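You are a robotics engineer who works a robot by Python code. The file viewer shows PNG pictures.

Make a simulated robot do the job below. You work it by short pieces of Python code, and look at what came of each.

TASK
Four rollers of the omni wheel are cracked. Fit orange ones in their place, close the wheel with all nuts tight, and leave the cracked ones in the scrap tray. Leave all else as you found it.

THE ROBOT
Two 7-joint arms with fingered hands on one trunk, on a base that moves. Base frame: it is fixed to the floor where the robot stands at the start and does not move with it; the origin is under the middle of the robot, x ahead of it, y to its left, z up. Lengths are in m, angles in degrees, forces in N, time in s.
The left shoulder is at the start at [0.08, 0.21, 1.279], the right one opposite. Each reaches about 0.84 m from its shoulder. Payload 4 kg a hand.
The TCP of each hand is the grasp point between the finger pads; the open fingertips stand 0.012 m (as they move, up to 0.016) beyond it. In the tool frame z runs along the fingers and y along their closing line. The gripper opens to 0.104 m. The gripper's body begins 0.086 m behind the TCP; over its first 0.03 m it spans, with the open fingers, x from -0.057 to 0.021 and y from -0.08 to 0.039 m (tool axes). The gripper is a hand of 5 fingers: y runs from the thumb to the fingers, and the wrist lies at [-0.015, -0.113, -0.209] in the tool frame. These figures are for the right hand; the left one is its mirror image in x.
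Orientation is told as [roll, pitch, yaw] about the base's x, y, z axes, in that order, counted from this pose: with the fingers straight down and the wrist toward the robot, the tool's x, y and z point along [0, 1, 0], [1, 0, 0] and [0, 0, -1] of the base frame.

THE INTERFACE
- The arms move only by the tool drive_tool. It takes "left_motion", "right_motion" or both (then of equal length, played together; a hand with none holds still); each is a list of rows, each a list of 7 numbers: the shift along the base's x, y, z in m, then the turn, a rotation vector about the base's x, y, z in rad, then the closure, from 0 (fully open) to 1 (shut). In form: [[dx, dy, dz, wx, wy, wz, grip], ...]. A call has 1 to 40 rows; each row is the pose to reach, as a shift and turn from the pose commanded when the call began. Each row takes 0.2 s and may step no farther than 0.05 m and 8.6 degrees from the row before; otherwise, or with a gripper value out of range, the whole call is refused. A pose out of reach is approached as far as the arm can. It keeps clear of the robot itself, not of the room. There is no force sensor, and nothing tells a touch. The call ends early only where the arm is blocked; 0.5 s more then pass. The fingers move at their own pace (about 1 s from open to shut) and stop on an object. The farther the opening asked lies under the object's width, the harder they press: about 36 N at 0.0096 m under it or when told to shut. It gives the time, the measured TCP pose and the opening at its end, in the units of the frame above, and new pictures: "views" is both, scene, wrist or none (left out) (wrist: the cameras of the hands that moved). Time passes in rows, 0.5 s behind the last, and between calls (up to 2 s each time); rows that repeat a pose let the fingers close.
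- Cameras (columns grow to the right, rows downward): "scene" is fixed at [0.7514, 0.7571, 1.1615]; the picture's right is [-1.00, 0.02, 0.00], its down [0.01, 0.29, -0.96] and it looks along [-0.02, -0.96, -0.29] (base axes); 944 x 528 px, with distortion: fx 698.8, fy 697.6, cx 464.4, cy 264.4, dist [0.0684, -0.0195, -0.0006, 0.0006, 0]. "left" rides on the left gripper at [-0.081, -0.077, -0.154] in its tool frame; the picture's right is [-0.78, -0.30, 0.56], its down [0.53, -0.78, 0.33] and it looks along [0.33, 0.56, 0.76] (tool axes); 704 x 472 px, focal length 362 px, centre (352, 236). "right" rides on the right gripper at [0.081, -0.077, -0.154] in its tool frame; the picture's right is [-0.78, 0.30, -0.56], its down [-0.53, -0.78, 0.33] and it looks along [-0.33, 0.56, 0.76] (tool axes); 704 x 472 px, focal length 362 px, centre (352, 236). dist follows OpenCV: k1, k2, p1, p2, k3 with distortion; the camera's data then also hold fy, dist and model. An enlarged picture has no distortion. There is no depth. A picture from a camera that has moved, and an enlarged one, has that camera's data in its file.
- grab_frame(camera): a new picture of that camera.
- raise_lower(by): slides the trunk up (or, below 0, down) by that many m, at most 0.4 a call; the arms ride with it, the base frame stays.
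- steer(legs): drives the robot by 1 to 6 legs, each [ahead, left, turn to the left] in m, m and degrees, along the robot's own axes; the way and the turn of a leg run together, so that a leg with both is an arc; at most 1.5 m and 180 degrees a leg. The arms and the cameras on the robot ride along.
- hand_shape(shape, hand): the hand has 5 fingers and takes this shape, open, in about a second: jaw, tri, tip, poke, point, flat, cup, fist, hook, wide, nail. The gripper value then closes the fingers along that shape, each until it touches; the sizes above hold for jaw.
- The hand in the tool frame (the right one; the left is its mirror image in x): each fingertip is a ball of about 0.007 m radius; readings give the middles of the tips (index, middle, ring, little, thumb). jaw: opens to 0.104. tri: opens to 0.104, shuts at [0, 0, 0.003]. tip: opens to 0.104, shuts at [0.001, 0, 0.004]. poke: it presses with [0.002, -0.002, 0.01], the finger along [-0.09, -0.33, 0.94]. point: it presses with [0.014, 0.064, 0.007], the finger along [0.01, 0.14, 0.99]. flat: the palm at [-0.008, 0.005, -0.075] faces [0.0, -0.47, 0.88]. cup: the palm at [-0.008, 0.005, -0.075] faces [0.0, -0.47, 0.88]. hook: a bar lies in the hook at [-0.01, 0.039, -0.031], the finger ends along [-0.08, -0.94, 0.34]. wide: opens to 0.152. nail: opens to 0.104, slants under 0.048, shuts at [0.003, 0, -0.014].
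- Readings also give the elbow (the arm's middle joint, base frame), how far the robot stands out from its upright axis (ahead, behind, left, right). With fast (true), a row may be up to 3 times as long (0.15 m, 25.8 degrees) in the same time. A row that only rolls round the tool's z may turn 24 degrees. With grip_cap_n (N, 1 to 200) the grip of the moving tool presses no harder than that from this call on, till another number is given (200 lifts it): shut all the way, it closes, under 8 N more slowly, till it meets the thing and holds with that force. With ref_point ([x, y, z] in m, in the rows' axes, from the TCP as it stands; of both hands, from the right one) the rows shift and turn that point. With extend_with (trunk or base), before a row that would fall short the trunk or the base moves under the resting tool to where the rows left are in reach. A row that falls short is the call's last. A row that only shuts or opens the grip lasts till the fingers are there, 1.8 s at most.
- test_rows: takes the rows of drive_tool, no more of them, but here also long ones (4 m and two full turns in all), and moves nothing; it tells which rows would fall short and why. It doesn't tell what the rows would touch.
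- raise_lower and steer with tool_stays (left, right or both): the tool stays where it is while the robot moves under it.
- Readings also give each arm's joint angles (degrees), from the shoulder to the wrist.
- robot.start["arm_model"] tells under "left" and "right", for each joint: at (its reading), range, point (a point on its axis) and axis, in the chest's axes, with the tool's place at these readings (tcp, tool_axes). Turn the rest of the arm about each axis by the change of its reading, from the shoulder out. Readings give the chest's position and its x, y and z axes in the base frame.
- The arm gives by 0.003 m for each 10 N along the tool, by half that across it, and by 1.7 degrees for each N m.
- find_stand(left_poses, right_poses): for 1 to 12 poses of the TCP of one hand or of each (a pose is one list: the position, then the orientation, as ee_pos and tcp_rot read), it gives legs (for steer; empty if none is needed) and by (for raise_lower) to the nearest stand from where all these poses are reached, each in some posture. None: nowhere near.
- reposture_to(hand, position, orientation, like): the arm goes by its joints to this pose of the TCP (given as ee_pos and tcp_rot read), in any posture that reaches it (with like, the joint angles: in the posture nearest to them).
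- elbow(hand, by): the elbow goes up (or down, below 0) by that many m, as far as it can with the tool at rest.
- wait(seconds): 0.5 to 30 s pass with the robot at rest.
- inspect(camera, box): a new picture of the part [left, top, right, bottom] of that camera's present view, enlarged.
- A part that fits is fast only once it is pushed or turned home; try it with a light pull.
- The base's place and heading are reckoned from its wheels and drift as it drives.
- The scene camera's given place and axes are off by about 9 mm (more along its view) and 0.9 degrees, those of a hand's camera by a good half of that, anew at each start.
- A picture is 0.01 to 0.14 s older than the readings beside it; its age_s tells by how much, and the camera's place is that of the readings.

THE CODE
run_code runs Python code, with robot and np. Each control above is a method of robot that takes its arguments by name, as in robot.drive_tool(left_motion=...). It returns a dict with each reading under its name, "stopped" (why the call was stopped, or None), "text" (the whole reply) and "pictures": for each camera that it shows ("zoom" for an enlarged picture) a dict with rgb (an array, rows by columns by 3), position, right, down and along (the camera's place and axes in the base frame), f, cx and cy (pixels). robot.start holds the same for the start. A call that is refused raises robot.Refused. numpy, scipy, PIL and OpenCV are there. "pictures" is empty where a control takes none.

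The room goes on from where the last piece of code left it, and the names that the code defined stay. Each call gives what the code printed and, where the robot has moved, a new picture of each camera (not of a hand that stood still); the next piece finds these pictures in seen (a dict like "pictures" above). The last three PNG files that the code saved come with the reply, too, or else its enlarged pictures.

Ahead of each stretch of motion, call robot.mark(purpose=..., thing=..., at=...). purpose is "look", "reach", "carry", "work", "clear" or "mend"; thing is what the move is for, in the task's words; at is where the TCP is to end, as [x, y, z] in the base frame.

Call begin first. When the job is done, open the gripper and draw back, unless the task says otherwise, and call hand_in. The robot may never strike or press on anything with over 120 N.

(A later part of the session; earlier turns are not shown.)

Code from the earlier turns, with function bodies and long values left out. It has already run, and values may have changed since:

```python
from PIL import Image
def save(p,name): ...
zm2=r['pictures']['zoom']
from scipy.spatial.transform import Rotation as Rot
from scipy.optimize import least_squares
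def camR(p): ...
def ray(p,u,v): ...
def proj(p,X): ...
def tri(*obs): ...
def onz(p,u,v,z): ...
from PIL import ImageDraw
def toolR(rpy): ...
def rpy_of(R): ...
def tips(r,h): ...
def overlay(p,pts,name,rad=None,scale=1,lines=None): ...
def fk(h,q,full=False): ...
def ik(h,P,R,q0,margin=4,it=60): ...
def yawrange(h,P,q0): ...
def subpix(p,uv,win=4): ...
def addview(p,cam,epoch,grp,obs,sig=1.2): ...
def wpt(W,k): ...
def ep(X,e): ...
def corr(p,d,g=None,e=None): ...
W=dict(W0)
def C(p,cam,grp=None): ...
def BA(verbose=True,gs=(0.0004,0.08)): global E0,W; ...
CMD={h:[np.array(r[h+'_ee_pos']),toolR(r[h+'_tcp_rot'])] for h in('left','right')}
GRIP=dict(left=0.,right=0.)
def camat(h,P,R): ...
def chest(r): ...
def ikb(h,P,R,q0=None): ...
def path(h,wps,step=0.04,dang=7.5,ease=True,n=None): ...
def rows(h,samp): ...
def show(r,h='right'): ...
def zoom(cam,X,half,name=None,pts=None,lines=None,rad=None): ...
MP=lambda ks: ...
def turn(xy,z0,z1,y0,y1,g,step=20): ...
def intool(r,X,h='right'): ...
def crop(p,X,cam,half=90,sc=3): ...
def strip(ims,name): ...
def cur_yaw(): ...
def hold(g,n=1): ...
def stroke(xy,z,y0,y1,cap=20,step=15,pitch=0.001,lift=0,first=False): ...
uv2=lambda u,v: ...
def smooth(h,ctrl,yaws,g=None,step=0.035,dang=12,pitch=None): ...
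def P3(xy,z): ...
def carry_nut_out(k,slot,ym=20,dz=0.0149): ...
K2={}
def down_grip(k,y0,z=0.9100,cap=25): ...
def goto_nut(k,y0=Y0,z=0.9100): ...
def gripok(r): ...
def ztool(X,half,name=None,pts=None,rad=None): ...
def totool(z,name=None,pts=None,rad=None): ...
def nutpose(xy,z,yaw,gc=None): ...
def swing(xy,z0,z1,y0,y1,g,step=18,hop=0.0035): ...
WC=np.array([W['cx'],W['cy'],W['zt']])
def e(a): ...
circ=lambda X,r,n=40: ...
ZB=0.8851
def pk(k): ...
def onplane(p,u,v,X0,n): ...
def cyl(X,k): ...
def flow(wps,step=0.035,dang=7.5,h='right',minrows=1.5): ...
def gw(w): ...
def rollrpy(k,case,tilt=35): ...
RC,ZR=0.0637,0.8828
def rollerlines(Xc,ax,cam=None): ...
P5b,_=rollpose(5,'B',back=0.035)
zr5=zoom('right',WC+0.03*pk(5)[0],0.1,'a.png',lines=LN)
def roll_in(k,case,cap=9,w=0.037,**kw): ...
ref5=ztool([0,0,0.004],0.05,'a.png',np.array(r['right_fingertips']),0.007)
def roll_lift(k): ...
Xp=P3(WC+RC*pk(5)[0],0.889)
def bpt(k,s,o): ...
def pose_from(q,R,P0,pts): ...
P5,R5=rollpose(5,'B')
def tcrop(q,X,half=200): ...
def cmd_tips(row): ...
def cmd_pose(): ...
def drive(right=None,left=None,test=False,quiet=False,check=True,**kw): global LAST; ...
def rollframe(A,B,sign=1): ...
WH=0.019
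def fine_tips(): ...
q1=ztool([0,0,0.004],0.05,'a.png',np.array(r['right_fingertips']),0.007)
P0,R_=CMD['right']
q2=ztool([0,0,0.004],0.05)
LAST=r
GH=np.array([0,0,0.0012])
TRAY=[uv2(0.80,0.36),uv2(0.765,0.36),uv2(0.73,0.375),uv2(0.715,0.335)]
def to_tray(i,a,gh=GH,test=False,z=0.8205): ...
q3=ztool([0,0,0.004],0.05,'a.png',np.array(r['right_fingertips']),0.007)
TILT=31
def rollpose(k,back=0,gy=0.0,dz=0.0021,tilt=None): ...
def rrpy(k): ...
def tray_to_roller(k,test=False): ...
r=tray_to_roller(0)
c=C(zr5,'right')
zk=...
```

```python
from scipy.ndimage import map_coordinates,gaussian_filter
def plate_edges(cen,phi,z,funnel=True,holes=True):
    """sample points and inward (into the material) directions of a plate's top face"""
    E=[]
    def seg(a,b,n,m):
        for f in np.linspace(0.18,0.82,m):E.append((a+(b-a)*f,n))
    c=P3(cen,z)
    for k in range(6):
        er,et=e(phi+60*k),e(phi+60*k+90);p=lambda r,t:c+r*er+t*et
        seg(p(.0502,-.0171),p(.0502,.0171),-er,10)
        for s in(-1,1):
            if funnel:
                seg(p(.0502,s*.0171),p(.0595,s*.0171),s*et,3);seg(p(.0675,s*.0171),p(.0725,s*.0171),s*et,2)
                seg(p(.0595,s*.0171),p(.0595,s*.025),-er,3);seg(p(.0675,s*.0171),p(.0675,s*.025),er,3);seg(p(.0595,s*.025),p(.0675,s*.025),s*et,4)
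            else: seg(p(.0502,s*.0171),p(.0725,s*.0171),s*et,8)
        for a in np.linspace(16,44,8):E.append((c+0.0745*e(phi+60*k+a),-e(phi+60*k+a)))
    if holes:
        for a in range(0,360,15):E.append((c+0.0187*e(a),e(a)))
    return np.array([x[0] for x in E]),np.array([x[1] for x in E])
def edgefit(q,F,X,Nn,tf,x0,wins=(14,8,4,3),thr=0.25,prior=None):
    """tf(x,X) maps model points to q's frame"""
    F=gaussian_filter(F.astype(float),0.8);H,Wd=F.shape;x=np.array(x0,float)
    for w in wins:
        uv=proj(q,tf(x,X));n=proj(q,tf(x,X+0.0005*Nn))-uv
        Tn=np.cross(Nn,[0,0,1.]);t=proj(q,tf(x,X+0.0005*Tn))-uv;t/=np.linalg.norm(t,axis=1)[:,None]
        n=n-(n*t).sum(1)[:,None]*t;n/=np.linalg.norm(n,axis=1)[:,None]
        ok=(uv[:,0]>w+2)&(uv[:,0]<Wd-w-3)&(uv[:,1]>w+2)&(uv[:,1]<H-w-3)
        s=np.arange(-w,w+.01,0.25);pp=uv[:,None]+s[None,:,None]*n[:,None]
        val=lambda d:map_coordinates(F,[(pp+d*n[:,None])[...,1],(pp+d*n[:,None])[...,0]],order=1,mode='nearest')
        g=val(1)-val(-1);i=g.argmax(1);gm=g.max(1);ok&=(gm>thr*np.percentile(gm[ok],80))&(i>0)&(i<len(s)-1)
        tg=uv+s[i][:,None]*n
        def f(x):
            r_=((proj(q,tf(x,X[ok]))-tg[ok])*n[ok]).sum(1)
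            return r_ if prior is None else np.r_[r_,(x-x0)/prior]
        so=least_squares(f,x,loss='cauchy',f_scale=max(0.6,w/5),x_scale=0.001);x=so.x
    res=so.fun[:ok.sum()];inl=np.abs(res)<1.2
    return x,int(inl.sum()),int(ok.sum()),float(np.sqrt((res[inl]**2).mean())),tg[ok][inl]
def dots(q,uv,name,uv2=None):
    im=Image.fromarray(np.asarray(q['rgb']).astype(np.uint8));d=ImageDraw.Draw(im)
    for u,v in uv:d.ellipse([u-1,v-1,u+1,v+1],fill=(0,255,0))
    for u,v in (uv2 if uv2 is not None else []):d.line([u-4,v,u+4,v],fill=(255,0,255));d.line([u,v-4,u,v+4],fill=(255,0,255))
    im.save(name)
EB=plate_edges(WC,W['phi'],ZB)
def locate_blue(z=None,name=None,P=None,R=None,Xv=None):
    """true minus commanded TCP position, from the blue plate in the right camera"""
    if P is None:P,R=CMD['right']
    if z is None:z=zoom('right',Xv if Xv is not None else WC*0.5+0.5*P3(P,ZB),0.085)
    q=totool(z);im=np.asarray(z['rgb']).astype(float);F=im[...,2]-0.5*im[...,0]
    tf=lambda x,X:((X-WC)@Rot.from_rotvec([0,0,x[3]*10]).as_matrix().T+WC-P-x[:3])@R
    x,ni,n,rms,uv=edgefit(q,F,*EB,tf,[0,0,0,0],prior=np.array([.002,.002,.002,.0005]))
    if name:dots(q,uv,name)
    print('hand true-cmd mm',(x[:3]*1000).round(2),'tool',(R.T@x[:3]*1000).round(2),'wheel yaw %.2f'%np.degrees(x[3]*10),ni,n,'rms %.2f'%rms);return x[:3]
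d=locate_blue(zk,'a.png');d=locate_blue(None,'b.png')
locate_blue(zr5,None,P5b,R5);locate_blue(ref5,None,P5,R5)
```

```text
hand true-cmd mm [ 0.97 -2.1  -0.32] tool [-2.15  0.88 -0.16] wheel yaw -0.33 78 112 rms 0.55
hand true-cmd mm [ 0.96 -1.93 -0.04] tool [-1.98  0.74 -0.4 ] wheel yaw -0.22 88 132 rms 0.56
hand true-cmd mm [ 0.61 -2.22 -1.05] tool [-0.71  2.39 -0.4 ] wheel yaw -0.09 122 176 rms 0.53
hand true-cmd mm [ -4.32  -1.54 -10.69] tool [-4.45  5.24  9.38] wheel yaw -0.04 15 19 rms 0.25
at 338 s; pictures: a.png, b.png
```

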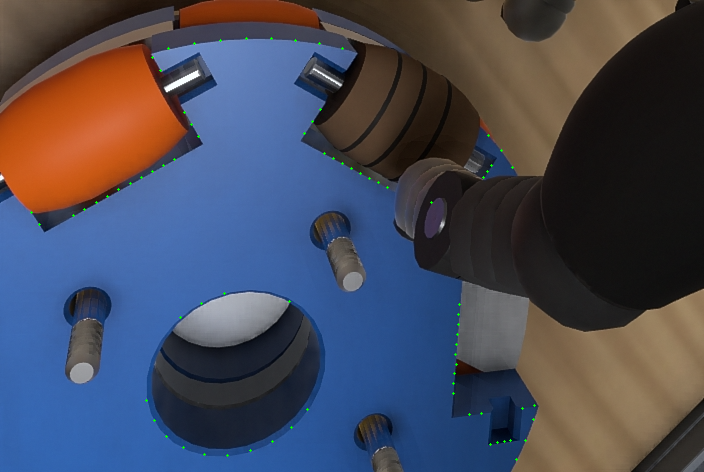

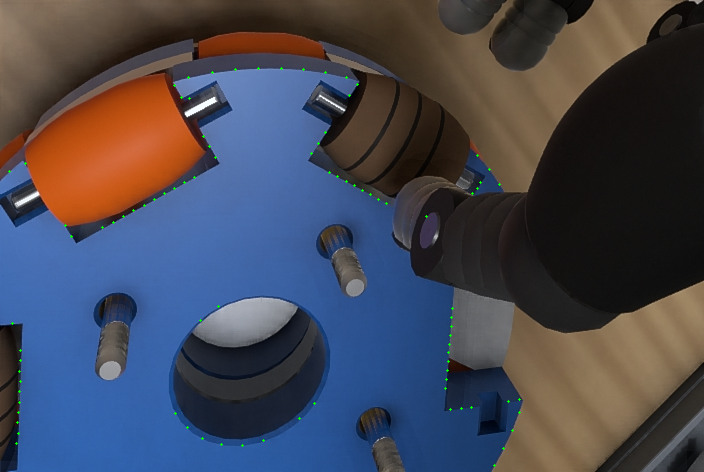

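```python
OFFW=np.zeros(3)
def resync(d):
    global OFFW
    CMD['right'][0]=CMD['right'][0]+d;OFFW=OFFW+d
resync(np.array([0.00096,-0.002,-0.0002]))
def roll_in(k,stud):
    g=gw(0.031);gy=-0.004 if stud else -0.001
    s=[(*rollpose(k,back=b,gy=gy),g) for b in(0.019,0.010,0.003,0)]
    if stud: s+=[(*rollpose(k,gy=-0.002),gw(0.026)),(*rollpose(k,gy=0),gw(0.022))]
    return drive(right=s+[(*rollpose(k),gw(WH))],grip_cap_n=5)
r=roll_in(0,True);print(fine_tips())
q1=ztool([0,0,0.004],0.05,'a.png',np.array(r['right_fingertips']),0.007);zoom('scene',WC+[0.05,0,0],0.085,'b.png');d=locate_blue()
```

```text
t 340.0 right [0.8445, -0.0459, 0.8862] [0.1, 30.8, 3.4] w 0.0247 err mm [0.8 1.9 1.6] deg [ 0.1 -0.2 -0. ] stopped None
   tips [0.0089, 0.0193, 0.003] [-0.0087, 0.0192, 0.0045] [-0.0003, -0.018, 0.0028] q [-13.5, 59.4, -45.3, 39.2, 34.9, -83.5, 27.4] elb [0.6008, -0.2259, 1.1121] chest z 1.2776
[[ 0.011   0.0183  0.0029]
 [-0.007   0.0183  0.0039]
 [ 0.0018 -0.0187  0.0021]]
hand true-cmd mm [0.14 0.14 0.11] tool [ 0.13  0.07 -0.17] wheel yaw -0.05 74 121 rms 0.57
at 340 s; pictures: scene, right, a.png, b.png
```

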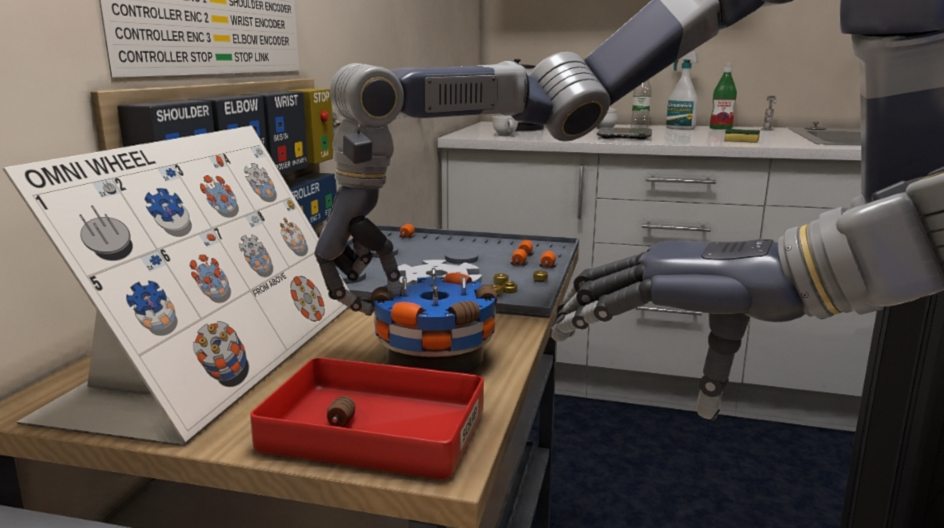

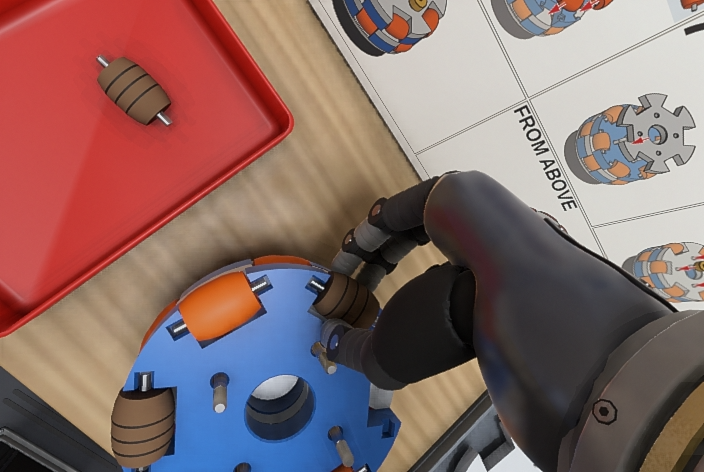

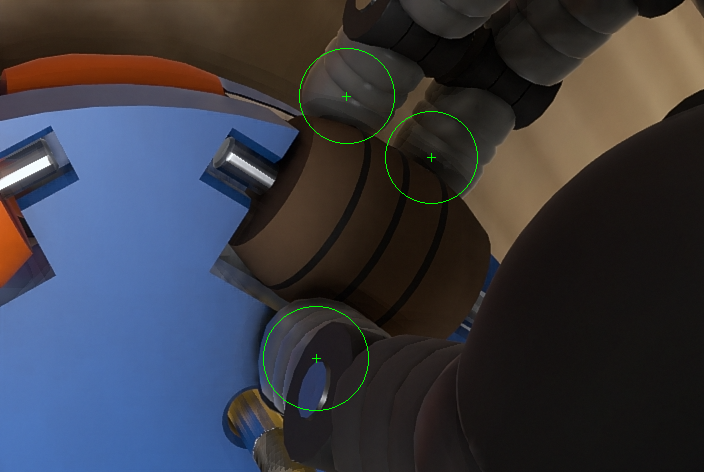

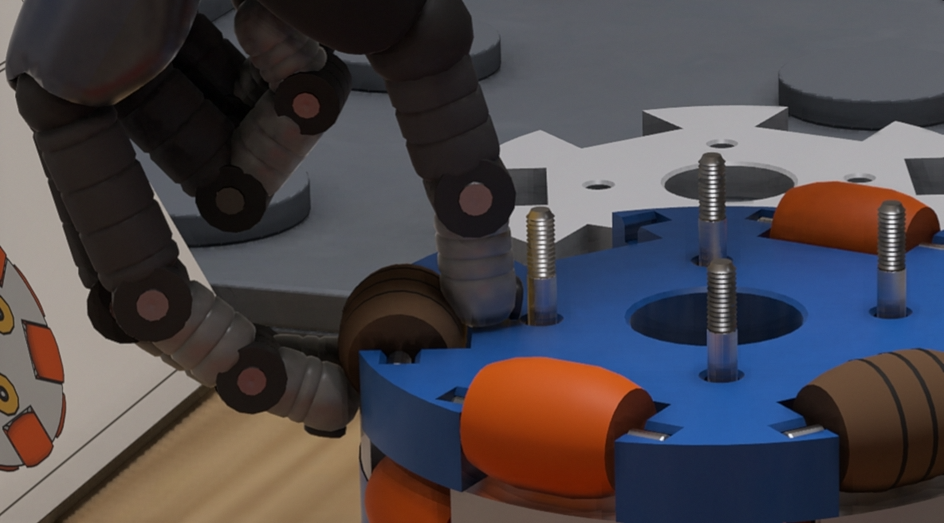

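```python
def roll_lift(k):
    P0,R_=CMD['right'];er=pk(k)[0];g=GRIP['right']
    return drive(right=[(P0+[0,0,d]+er*o,R_,g) for d,o in((0.0004,0),(0.001,0),(0.003,0),(0.007,0),(0.013,0.0007),(0.02,0.002))])
robot.mark(purpose='carry',thing='cracked roller',at=list(map(float,P3(TRAY[1],0.822))))
r=roll_lift(0)
q2=ztool([0,0,0.004],0.05);zoom('scene',WC+[0.05,0,0.01],0.085,'b.png');strip([tcrop(q,[0,0,0.004]) for q in(q1,q2)],'a.png')
```

```text
t 341.8 right [0.8455, -0.0456, 0.9053] [0.1, 30.8, 3.3] w 0.0243 err mm [-0.2  2.1  0.7] deg [ 0.1 -0.2 -0.1] stopped None
   tips [0.0072, 0.0192, 0.0041] [-0.0085, 0.0181, 0.0035] [-0.0003, -0.018, 0.0028] q [-13.2, 60.7, -44.7, 40.6, 35.1, -86.3, 27.6] elb [0.6018, -0.2247, 1.1183] chest z 1.2776
at 342 s; pictures: scene, right, b.png, a.png
```

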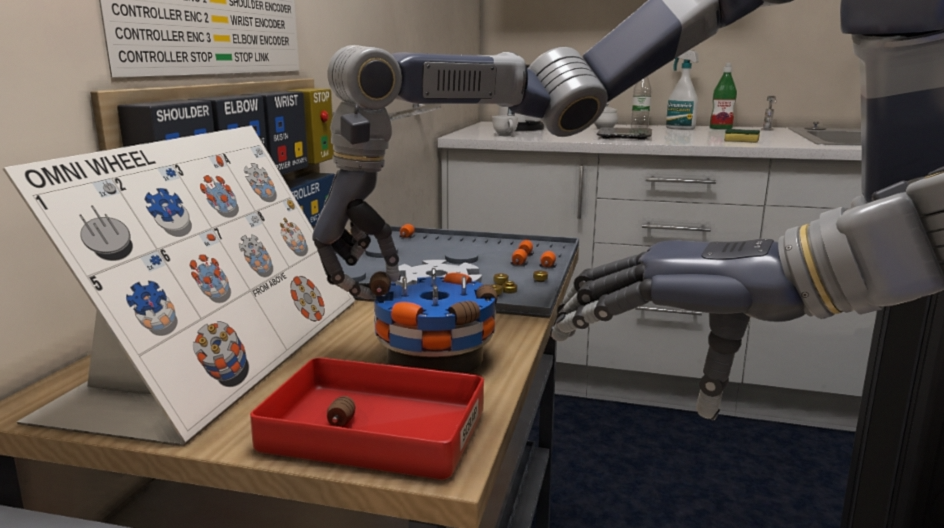

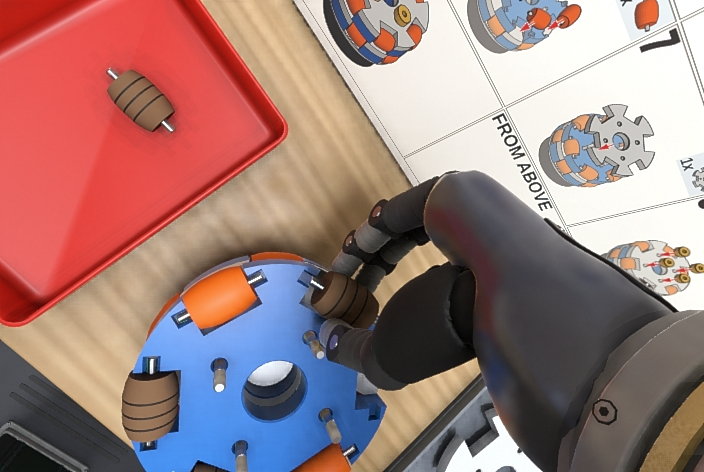

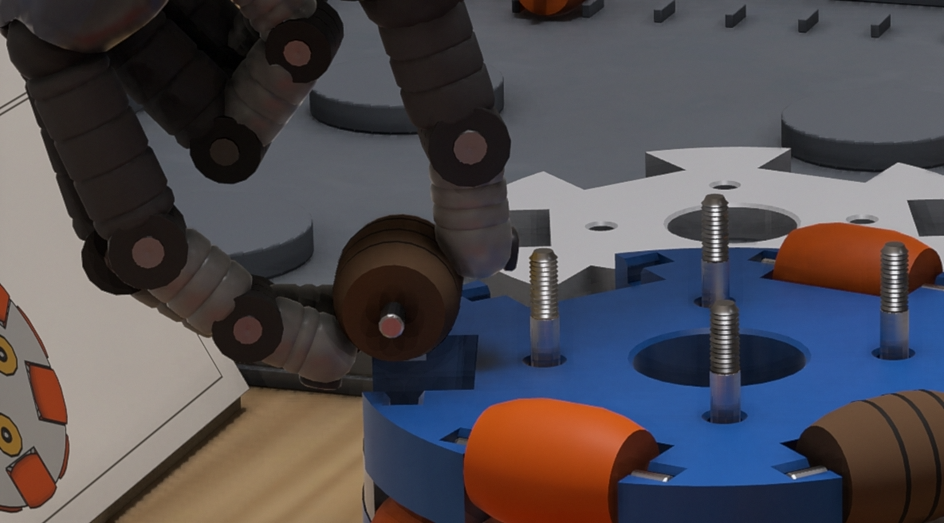

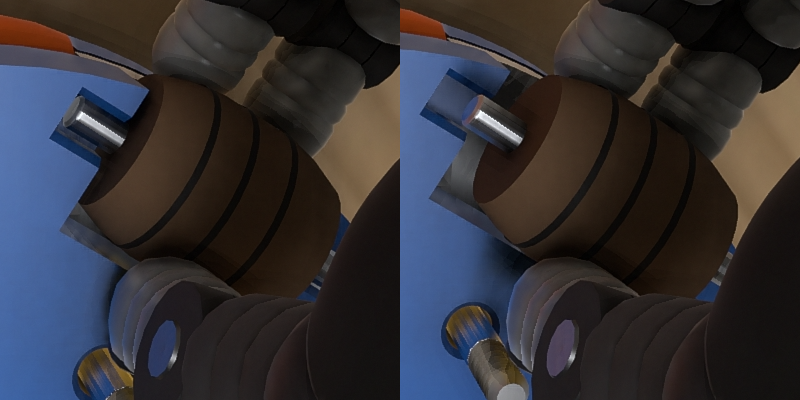

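```python
REFSEAT=q1;REFHELD=q2
TRAY[1]=uv2(0.748,0.378);TRAY[2]=uv2(0.75,0.33);TRAY[3]=uv2(0.705,0.36)
GH=np.array([0,0,0.0021])
r=to_tray(1,[0,-3,45],GH,z=0.8195)
q3=ztool([0,0,0.004],0.05,'c.png')
assert r['right_grip_width']>0.017
r=tray_to_roller(2)
d=locate_blue(None,'a.png')
```

```text
t 344.8 right [0.8255, 0.1444, 0.8221] [0.2, -3.2, 45.1] w 0.0243 err mm [-0.3  1.7  0.5] deg [0.3 0.  0.1] stopped None
   tips [0.0072, 0.0192, 0.0041] [-0.0085, 0.0181, 0.0035] [-0.0003, -0.018, 0.0028] q [-24.6, 47.8, -53.0, 42.9, 33.9, -38.9, 5.1] elb [0.5578, -0.1853, 1.0692] chest z 1.2773
t 348.9 right [0.734, 0.0191, 0.9062] [0.2, 30.6, 123.4] w 0.0343 err mm [-0.   2.4 -0.9] deg [ 0.2  0.4 -0.1] stopped None
   tips [0.0089, 0.0242, 0.0032] [-0.0086, 0.023, 0.0041] [-0.0004, -0.0235, 0.0025] q [-13.1, 58.4, -66.9, 63.6, 57.4, -91.2, -64.1] elb [0.5994, -0.2296, 1.1123] chest z 1.2778
hand true-cmd mm [-0.75  0.1  -0.75] tool [0.57 0.81 0.39] wheel yaw -0.24 77 123 rms 0.57
at 349 s; pictures: scene, right, c.png, a.png
```

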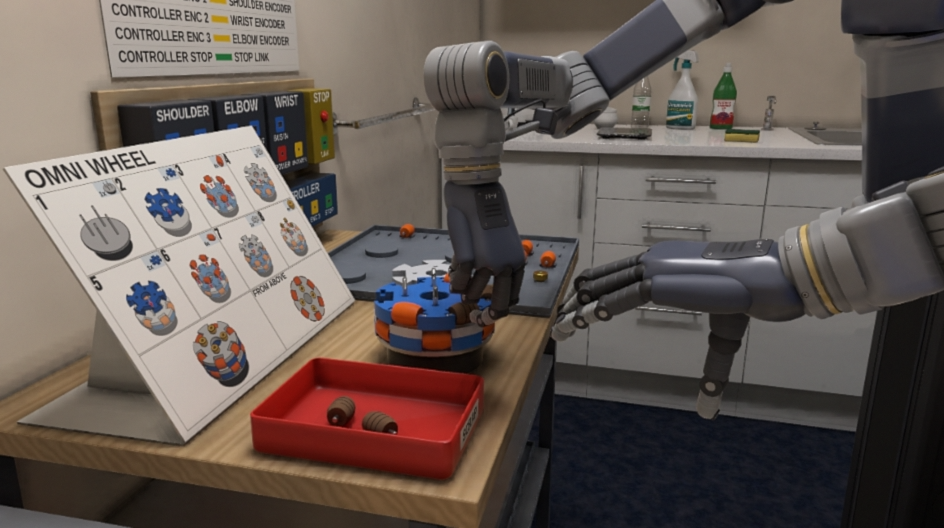

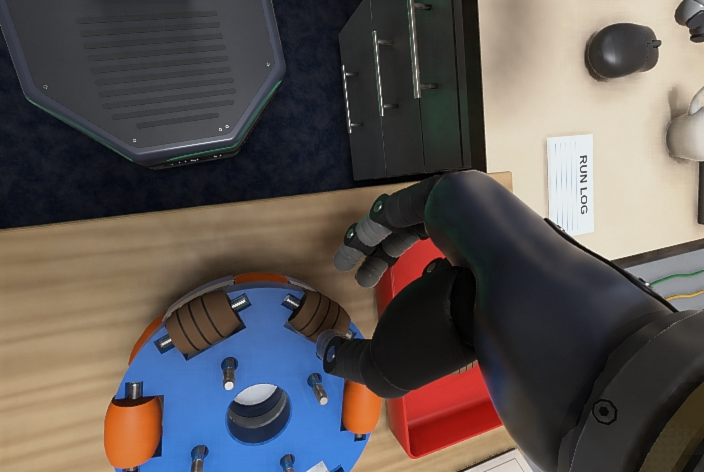

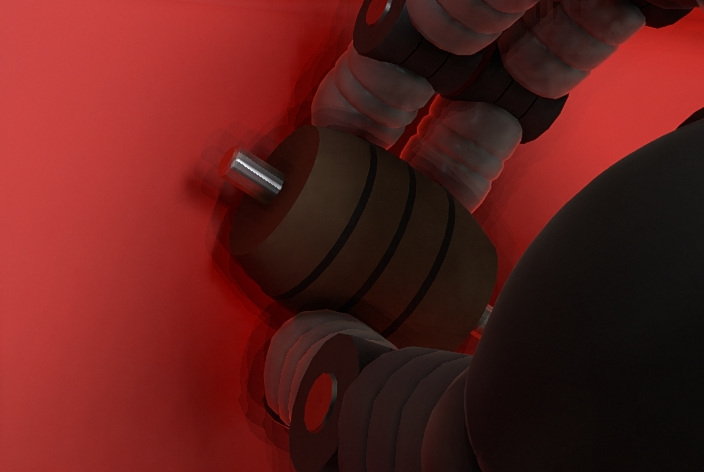

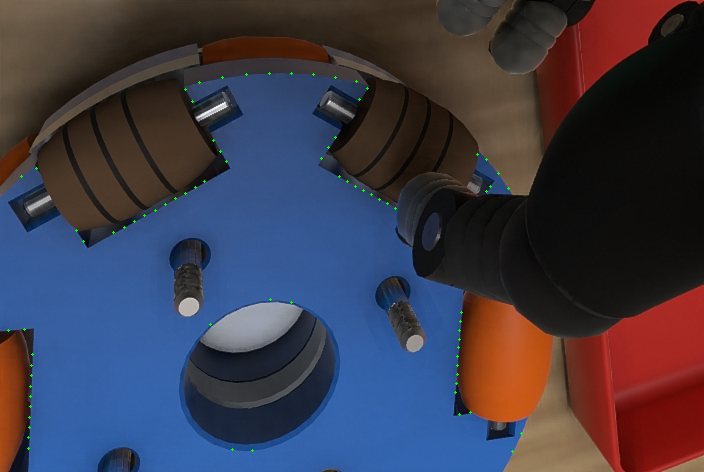

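```python
resync(d);DK={0:np.array([0.00096,-0.002,-0.0002]),2:OFFW.copy()}
r=roll_in(2,True)
q1=ztool([0,0,0.004],0.05)
robot.mark(purpose='carry',thing='cracked roller',at=list(map(float,P3(TRAY[2],0.822))))
r=roll_lift(2)
q2=ztool([0,0,0.004],0.05);strip([tcrop(q,[0,0,0.004]) for q in(REFHELD,q1,q2)],'a.png')
for a in([0,0,110],[0,0,90],[0,5,125]):
    print(a);to_tray(2,a,GH,test=True,z=0.8195)
```

```text
t 351.2 right [0.7429, 0.0059, 0.8859] [0.3, 30.6, 123.4] w 0.0238 err mm [-0.5  3.4  1.3] deg [ 0.2  0.4 -0.1] stopped None
   tips [0.009, 0.0184, 0.0041] [-0.007, 0.0191, 0.0042] [0.0005, -0.0174, 0.0018] q [-11.4, 57.2, -68.6, 61.0, 57.4, -88.0, -67.2] elb [0.5955, -0.2369, 1.1106] chest z 1.2783
t 352.9 right [0.7419, 0.0055, 0.9056] [0.3, 30.6, 123.4] w 0.0239 err mm [-0.4  1.3  1. ] deg [ 0.2  0.4 -0.1] stopped None
   tips [0.009, 0.0184, 0.0041] [-0.0081, 0.0185, 0.003] [0.0005, -0.0174, 0.0018] q [-11.2, 58.6, -67.6, 63.2, 58.0, -90.8, -65.9] elb [0.5987, -0.2363, 1.1169] chest z 1.2782
[0, 0, 110]
right hand would fall short: row 8, 9, 10 (row 8: joint 4 at its end (1 is at the shoulder); short by 0.009 m and 1.0 degrees; the last pose is in reach with the trunk moved by -0.05 m; with extend_with the robot looks for a place from which the rows are in reach)
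right fingertips at the last pose, as now bent (base frame): [[0.799, 0.112, 0.819], [0.815, 0.118, 0.82], [0.839, 0.102, 0.887], [0.851, 0.105, 0.892], [0.82, 0.081, 0.821]]
[0, 0, 90]
every row is in reach
right fingertips at the last pose, as now bent (base frame): [[0.805, 0.116, 0.819], [0.822, 0.116, 0.82], [0.839, 0.093, 0.887], [0.851, 0.092, 0.892], [0.814, 0.08, 0.821]]
[0, 5, 125]
right hand would fall short: row 7, 8, 9, 10 (row 7: joint 4 at its end (1 is at the shoulder); short by 0.019 m and 2.0 degrees; the last pose is in reach with the trunk moved by -0.15 m; with extend_with the robot looks for a place from which the rows are in reach)
right fingertips at the last pose, as now bent (base frame): [[0.796, 0.107, 0.817], [0.81, 0.117, 0.818], [0.834, 0.113, 0.887], [0.844, 0.12, 0.892], [0.824, 0.083, 0.822]]
at 353 s; pictures: scene, right, a.png
```

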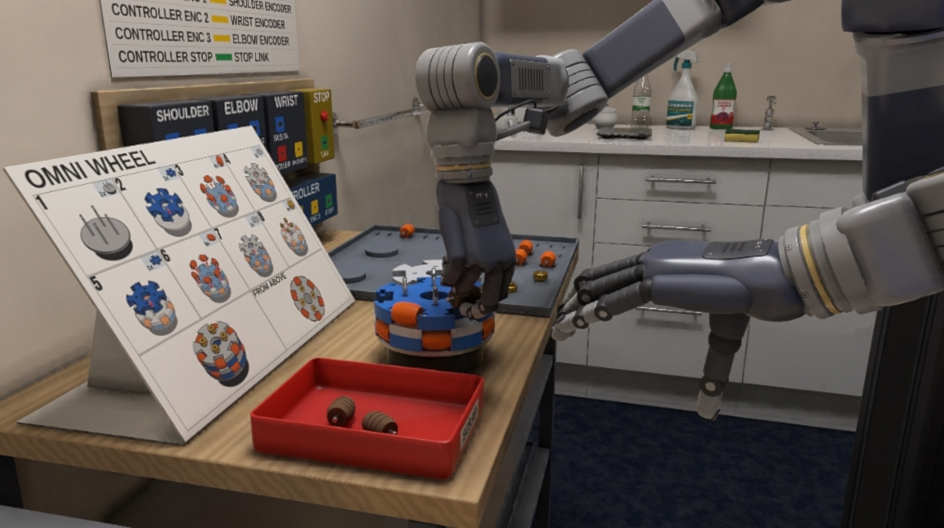

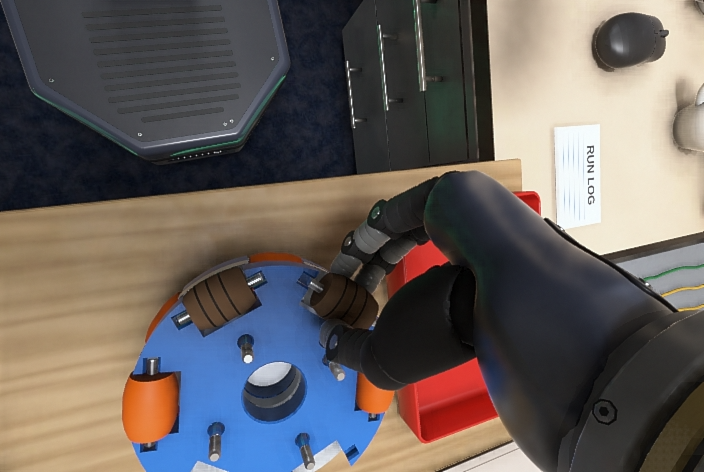

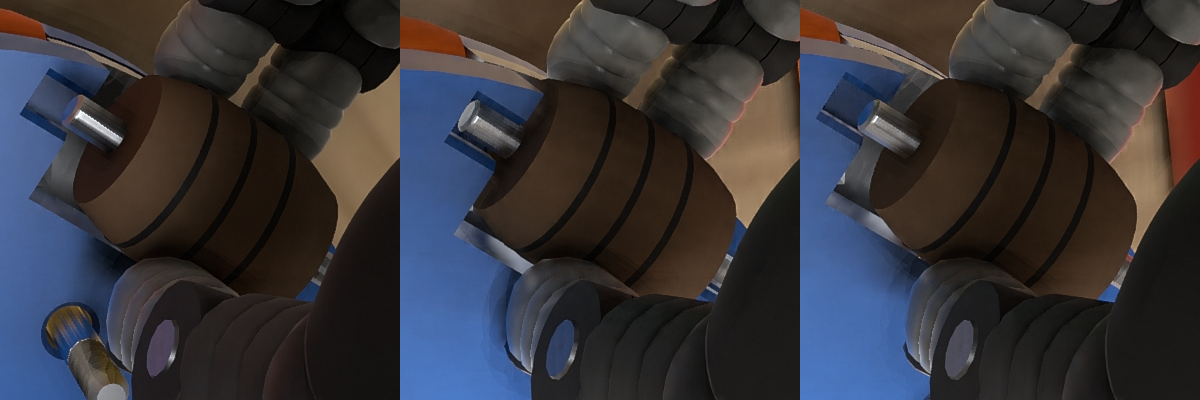

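```python
TRAY[2]=uv2(0.703,0.368);TRAY[3]=uv2(0.735,0.328)
r=to_tray(2,[0,0,90],GH,z=0.8195)
assert r['right_grip_width']>0.017
r=tray_to_roller(3)
d=locate_blue(None,'a.png')
```

```text
t 355.7 right [0.7793, 0.1474, 0.8232] [0.0, 0.2, 90.3] w 0.0238 err mm [-0.6  1.   1.6] deg [-0.2 -0.   0.3] stopped None
   tips [0.009, 0.0184, 0.0041] [-0.0083, 0.0174, 0.0024] [0.0005, -0.0174, 0.0018] q [-28.7, 54.2, -46.1, 28.6, 71.3, -55.5, -65.4] elb [0.5751, -0.1634, 1.0934] chest z 1.2779
t 360.1 right [0.6974, -0.0556, 0.9088] [0.3, 30.7, -176.3] w 0.0348 err mm [0.  0.8 1.7] deg [-0.3  0.3  0.2] stopped None
   tips [0.0084, 0.0235, 0.0041] [-0.0082, 0.0235, 0.0042] [0.0, -0.0233, 0.0025] q [7.5, 55.8, -81.3, 87.2, 60.6, -98.6, -117.4] elb [0.5757, -0.3171, 1.1062] chest z 1.2787
hand true-cmd mm [-0.31  0.29  0.57] tool [-0.31 -0.04 -0.64] wheel yaw -0.49 76 128 rms 0.60
at 360 s; pictures: scene, right, a.png
```

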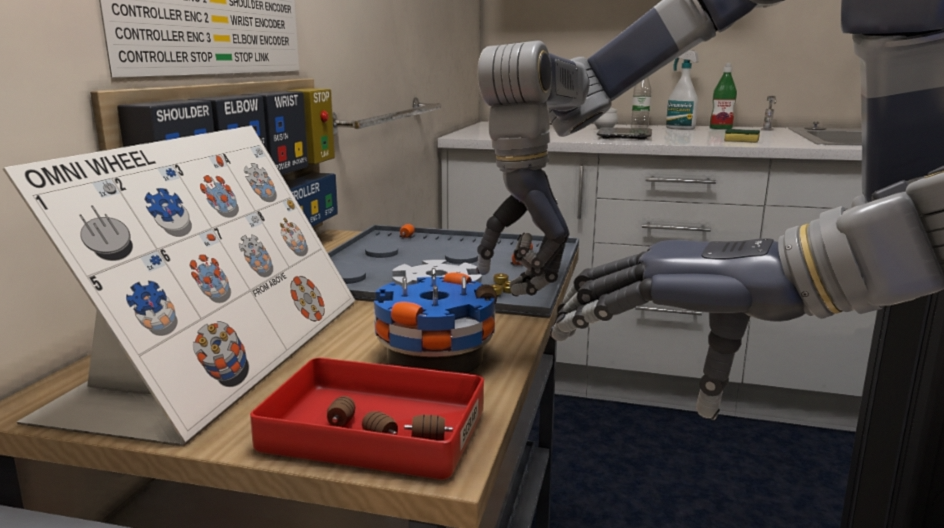

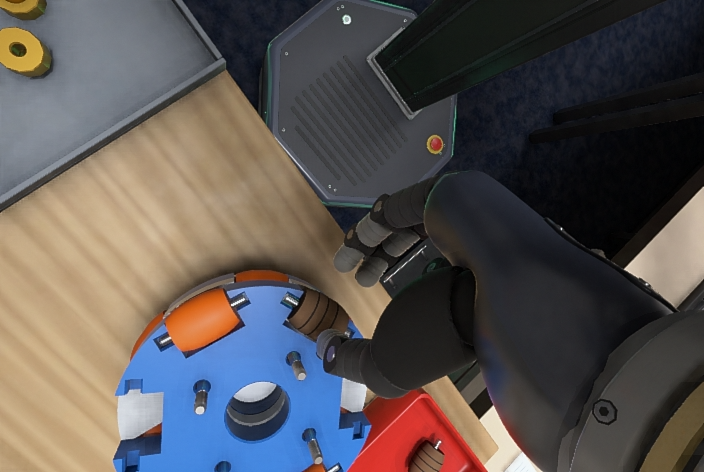

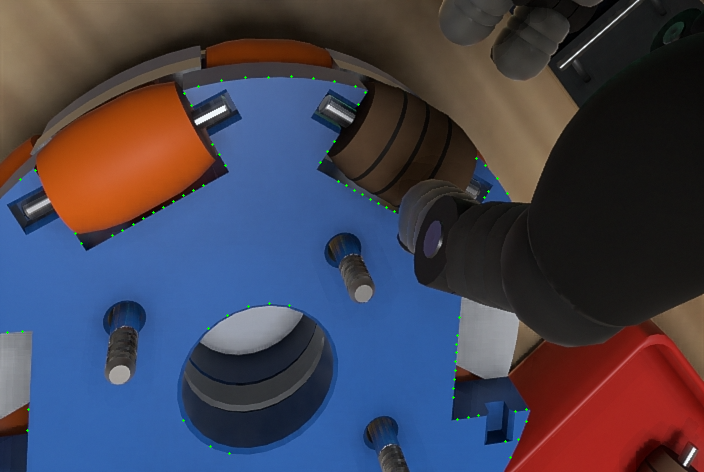

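```python
def locate_blue(z=None,name=None,P=None,R=None,Xv=None,k=None):
    if P is None:P,R=CMD['right']
    if z is None:z=zoom('right',Xv if Xv is not None else WC*0.5+0.5*P3(P,ZB),0.085)
    q=totool(z);im=np.asarray(z['rgb']).astype(float);F=im[...,2]-0.5*im[...,0]
    tf=lambda x,X:((X-WC)@Rot.from_rotvec([0,0,x[3]*10]).as_matrix().T+WC-P-x[:3])@R
    x,ni,n,rms,uv=edgefit(q,F,*EB,tf,[0,0,0,0],prior=np.array([.002,.002,.002,.0005]))
    if name:dots(q,uv,name)
    d=x[:3].copy()
    if k is not None:d-=x[3]*10*RC*pk(k)[1]
    print('hand true-cmd mm',(d*1000).round(2),'tool',(R.T@d*1000).round(2),'wheel yaw %.2f'%np.degrees(x[3]*10),ni,n,'rms %.2f'%rms);return d
resync(locate_blue(k=3));DK[3]=OFFW.copy()
r=roll_in(3,True)
q1=ztool([0,0,0.004],0.05)
robot.mark(purpose='carry',thing='cracked roller',at=list(map(float,P3(TRAY[3],0.822))))
r=roll_lift(3)
q2=ztool([0,0,0.004],0.05);strip([tcrop(q,[0,0,0.004]) for q in(REFHELD,q1,q2)],'a.png')
# spare rollers
zsr=zoom('scene',[0.62,-0.45,0.818],0.06,'b.png');zsr4=zoom('scene',[0.845,-0.62,0.818],0.06,'c.png')
```

```text
hand true-cmd mm [-0.27 -0.25  0.47] tool [ 0.23 -0.   -0.55] wheel yaw -0.51 80 128 rms 0.61
t 362.3 right [0.7136, -0.0541, 0.887] [0.2, 30.6, -176.5] w 0.0248 err mm [-0.7  1.3  2.4] deg [-0.2  0.4  0. ] stopped None
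   tips [0.0091, 0.0184, 0.0047] [-0.0085, 0.019, 0.0026] [0.0003, -0.0185, 0.0021] q [6.0, 55.1, -81.5, 81.1, 59.6, -95.2, -121.0] elb [0.5778, -0.3119, 1.1016] chest z 1.2788
t 363.8 right [0.7138, -0.0538, 0.9062] [0.2, 30.7, -176.5] w 0.0244 err mm [1.5 1.7 1.6] deg [-0.2  0.3  0. ] stopped None
   tips [0.0091, 0.0184, 0.0047] [-0.0089, 0.0188, 0.0034] [0.0003, -0.0185, 0.0021] q [6.2, 56.4, -80.2, 83.6, 60.7, -97.8, -119.7] elb [0.5832, -0.3113, 1.1078] chest z 1.2787
at 364 s; pictures: scene, right, a.png, b.png, c.png
```

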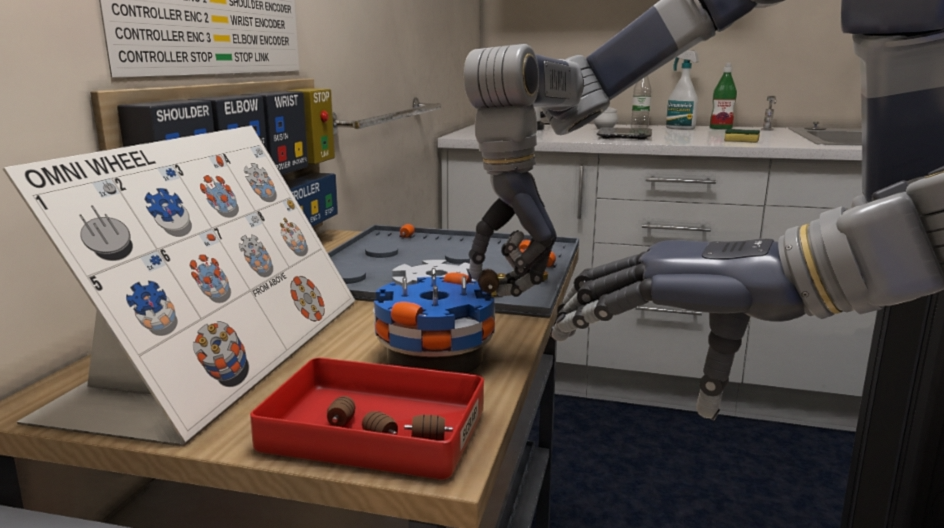

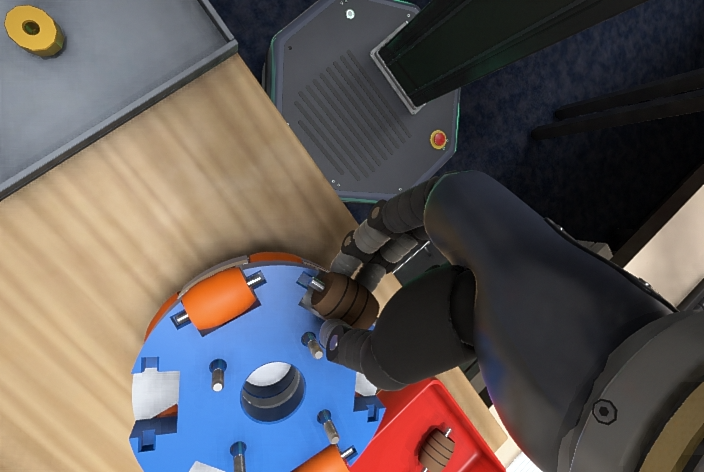

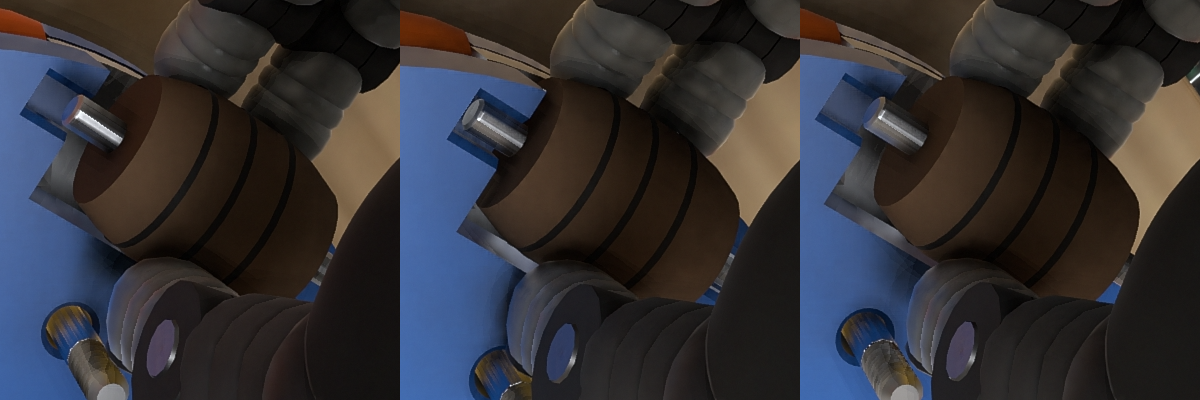

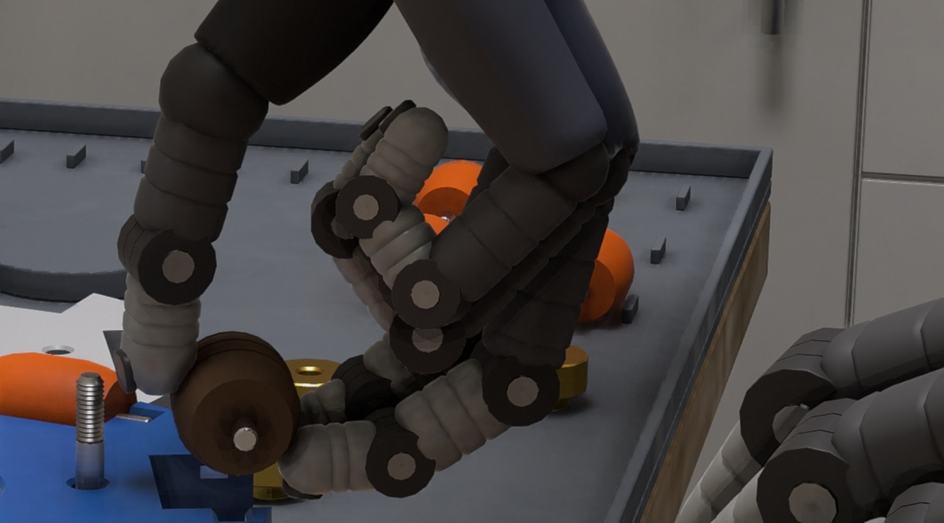

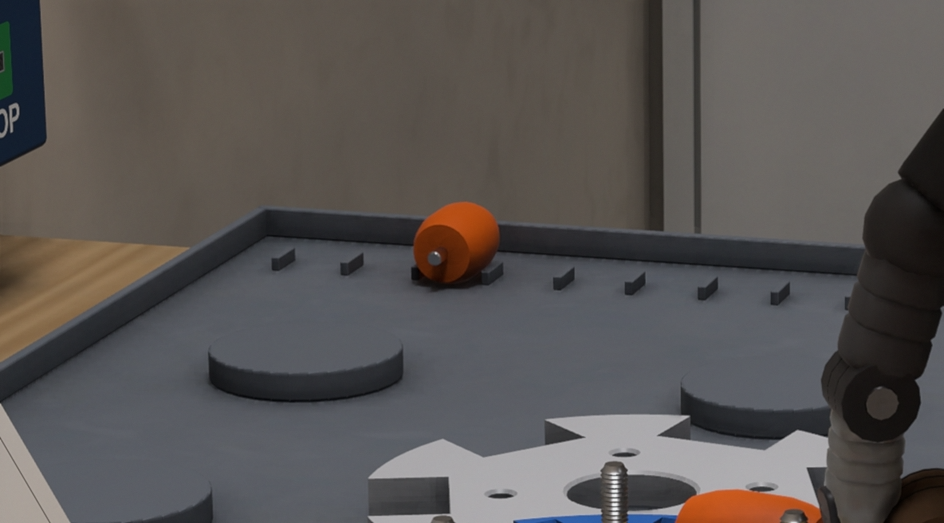

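```python
cS=C(zm2,'scene');cR=C(K2['rol'],'right')
AXM=74.5;SP=[]
for s_uv,r_uv in[((272,308),(296,292)),((526,327),(431,400)),((335,217),(330,161))]:
    T,res=tri((cS,*s_uv),(cR,*r_uv));print(T,res);SP.append(T-0.0238*e(AXM))
SP.append(onz(C(zsr4,'scene'),434,257,0.8182)-0.0238*e(AXM));print(np.array(SP))
for i in range(4):
    for yaw in(AXM-90,AXM+90):
        R_=toolR([0,0,yaw]);P=P3(SP[i],0.820);P0,R0_=CMD['right']
        mid=[(P3(0.5*P0+0.5*P,0.94),toolR([0,15,(183+yaw)/2]),0.7)]
        print(i,yaw,robot.test_rows(right_motion=rows('right',mid+[(P+[0,0,0.04],R_,0.7),(P,R_,0.7)]))['text'].split('\n')[0][:260],ikb('right',P,R_,q0=[20,20,-30,80,20,-70,-yaw*0.8])[:2])
```

```text
[ 0.6433 -0.4316  0.8178] [0.0002, 0.0002]
[ 0.5931 -0.4169  0.8181] [0.0003, 0.0003]
[ 0.6247 -0.4964  0.8184] [0.0006, 0.0006]
[[ 0.6369 -0.4545  0.8178]
 [ 0.5867 -0.4399  0.8181]
 [ 0.6183 -0.5194  0.8184]
 [ 0.8527 -0.6513  0.8182]]
0 -15.5 every row is in reach (array([ 52.,   0., -11.,  96.,  22., -66., -39.]), True)
0 164.5 every row is in reach (array([  47.,   67., -107.,   47.,   90.,  -99., -168.]), False)
1 -15.5 every row is in reach (array([ 53.,  -8.,  -4., 103.,  26., -68., -47.]), True)
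1 164.5 every row is in reach (array([  60.,   62., -103.,   63.,   79., -102., -164.]), True)
2 -15.5 every row is in reach (array([ 57.,   8.,  -8.,  87.,  28., -69., -48.]), True)
2 164.5 right hand would fall short: row 2, 3 (row 2: joint 7 at its end (1 is at the shoulder); short by 0.026 m and 2.0 degrees; another posture of the arm reaches the last pose; with extend_with the robot looks for a place from which the rows are in reach) (array([  50.,   69., -110.,   40.,   90.,  -98., -168.]), False)
3 -15.5 right hand would fall short: row 3 (row 3: joint 4 at its end (1 is at the shoulder); short by 0.04 m and 0.0 degrees; the last pose is in reach with the trunk moved by -0.05 m; with extend_with the robot looks for a place from which the rows are in reach) (array([ 36.,  68., -13.,   6.,  45., -35., -53.]), False)
3 164.5 right hand would fall short: row 2, 3 (row 2: joint 7 at its end (1 is at the shoulder); short by 0.256 m and 15.0 degrees; no clear posture reaches the last pose from here; it does with the base 0.212 m ahead and -0.212 to the left; with extend_with the robot (array([   9.,   70.,  -95.,    6.,   90.,  -94., -168.]), False)
at 364 s; pictures: scene
```

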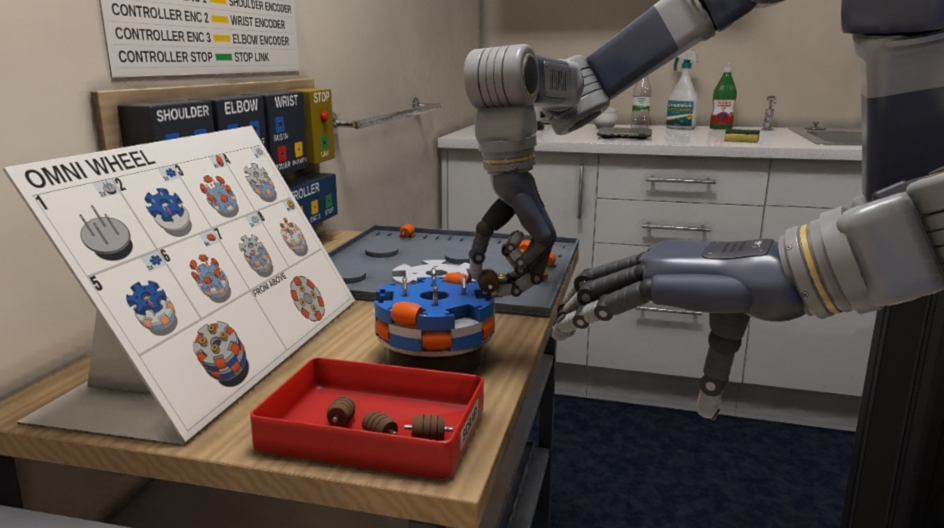

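```python
r=to_tray(3,[0,0,92],GH,z=0.8195)
assert r['right_grip_width']>0.017
def sparepose(i,yaw,back=0,dz=0.0017,pitch=0):
    R_=toolR([0,pitch,yaw]);return SP[i]-R_@np.array([0,0,dz+back]),R_
yaw=AXM+90;Pb,Rb=sparepose(1,yaw,0.03)
robot.mark(purpose='reach',thing='orange roller',at=list(map(float,sparepose(1,yaw)[0])))
P0=CMD['right'][0].copy();g=gw(0.033)
s=hold(g);keep=GRIP['right'];GRIP['right']=g
s+=flow([(P0+[0,0,0.015],[0,0,92],g),(P0+[-0.01,-0.005,0.075],[0,0,96],g),(P3([0.745,0.02],0.945),[0,0,108],g),(P3([0.66,-0.22],0.935),[0,0,135],g),(P3(Pb+[0.005,0.02,0],0.885),[0,0,yaw-3],g),(Pb,[0,0,yaw],g)],step=0.045,dang=9);GRIP['right']=keep
r=drive(right=s,fast=True)
def tocmd(z):
    q=totool(z);P,R_=CMD['right'];return dict(q,position=P+R_@q['position'],right=R_@q['right'],down=R_@q['down'],along=R_@q['along'])
def look_spare(i):
    LN=rollerlines(SP[i],e(AXM));P,R_=CMD['right']
    zr_=tocmd(zoom('right',SP[i],0.045));overlay(zr_,None,'a.png',lines=LN)
    zs_=zoom('scene',SP[i]+[0,0,0.015],0.05,'b.png',P+np.array(LAST['right_fingertips'])@R_.T,rad=0.007,lines=LN);return zr_,C(zs_,'scene')
zr_,zs_=look_spare(1)
```

```text
t 368.2 right [0.7999, 0.1007, 0.822] [0.2, 0.2, 92.3] w 0.0232 err mm [1.1 1.9 0.4] deg [-0.2  0.2  0.3] stopped None
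   tips [0.0091, 0.0184, 0.0047] [-0.008, 0.0175, 0.0028] [0.0005, -0.0186, 0.0019] q [-22.9, 54.8, -48.4, 27.2, 76.0, -59.1, -73.3] elb [0.582, -0.1857, 1.0964] chest z 1.2813
t 374.2 right [0.5878, -0.4382, 0.8508] [0.1, -0.2, 164.7] w 0.0345 err mm [1.1 1.7 1. ] deg [-0.   0.2  0.2] stopped None
   tips [0.009, 0.0245, 0.0044] [-0.0078, 0.024, 0.0039] [0.0015, -0.0251, 0.0031] q [59.3, 71.4, -111.6, 68.8, 91.6, -98.9, -160.7] elb [0.4332, -0.5006, 1.1921] chest z 1.2777
at 374 s; pictures: scene, right, a.png, b.png
```

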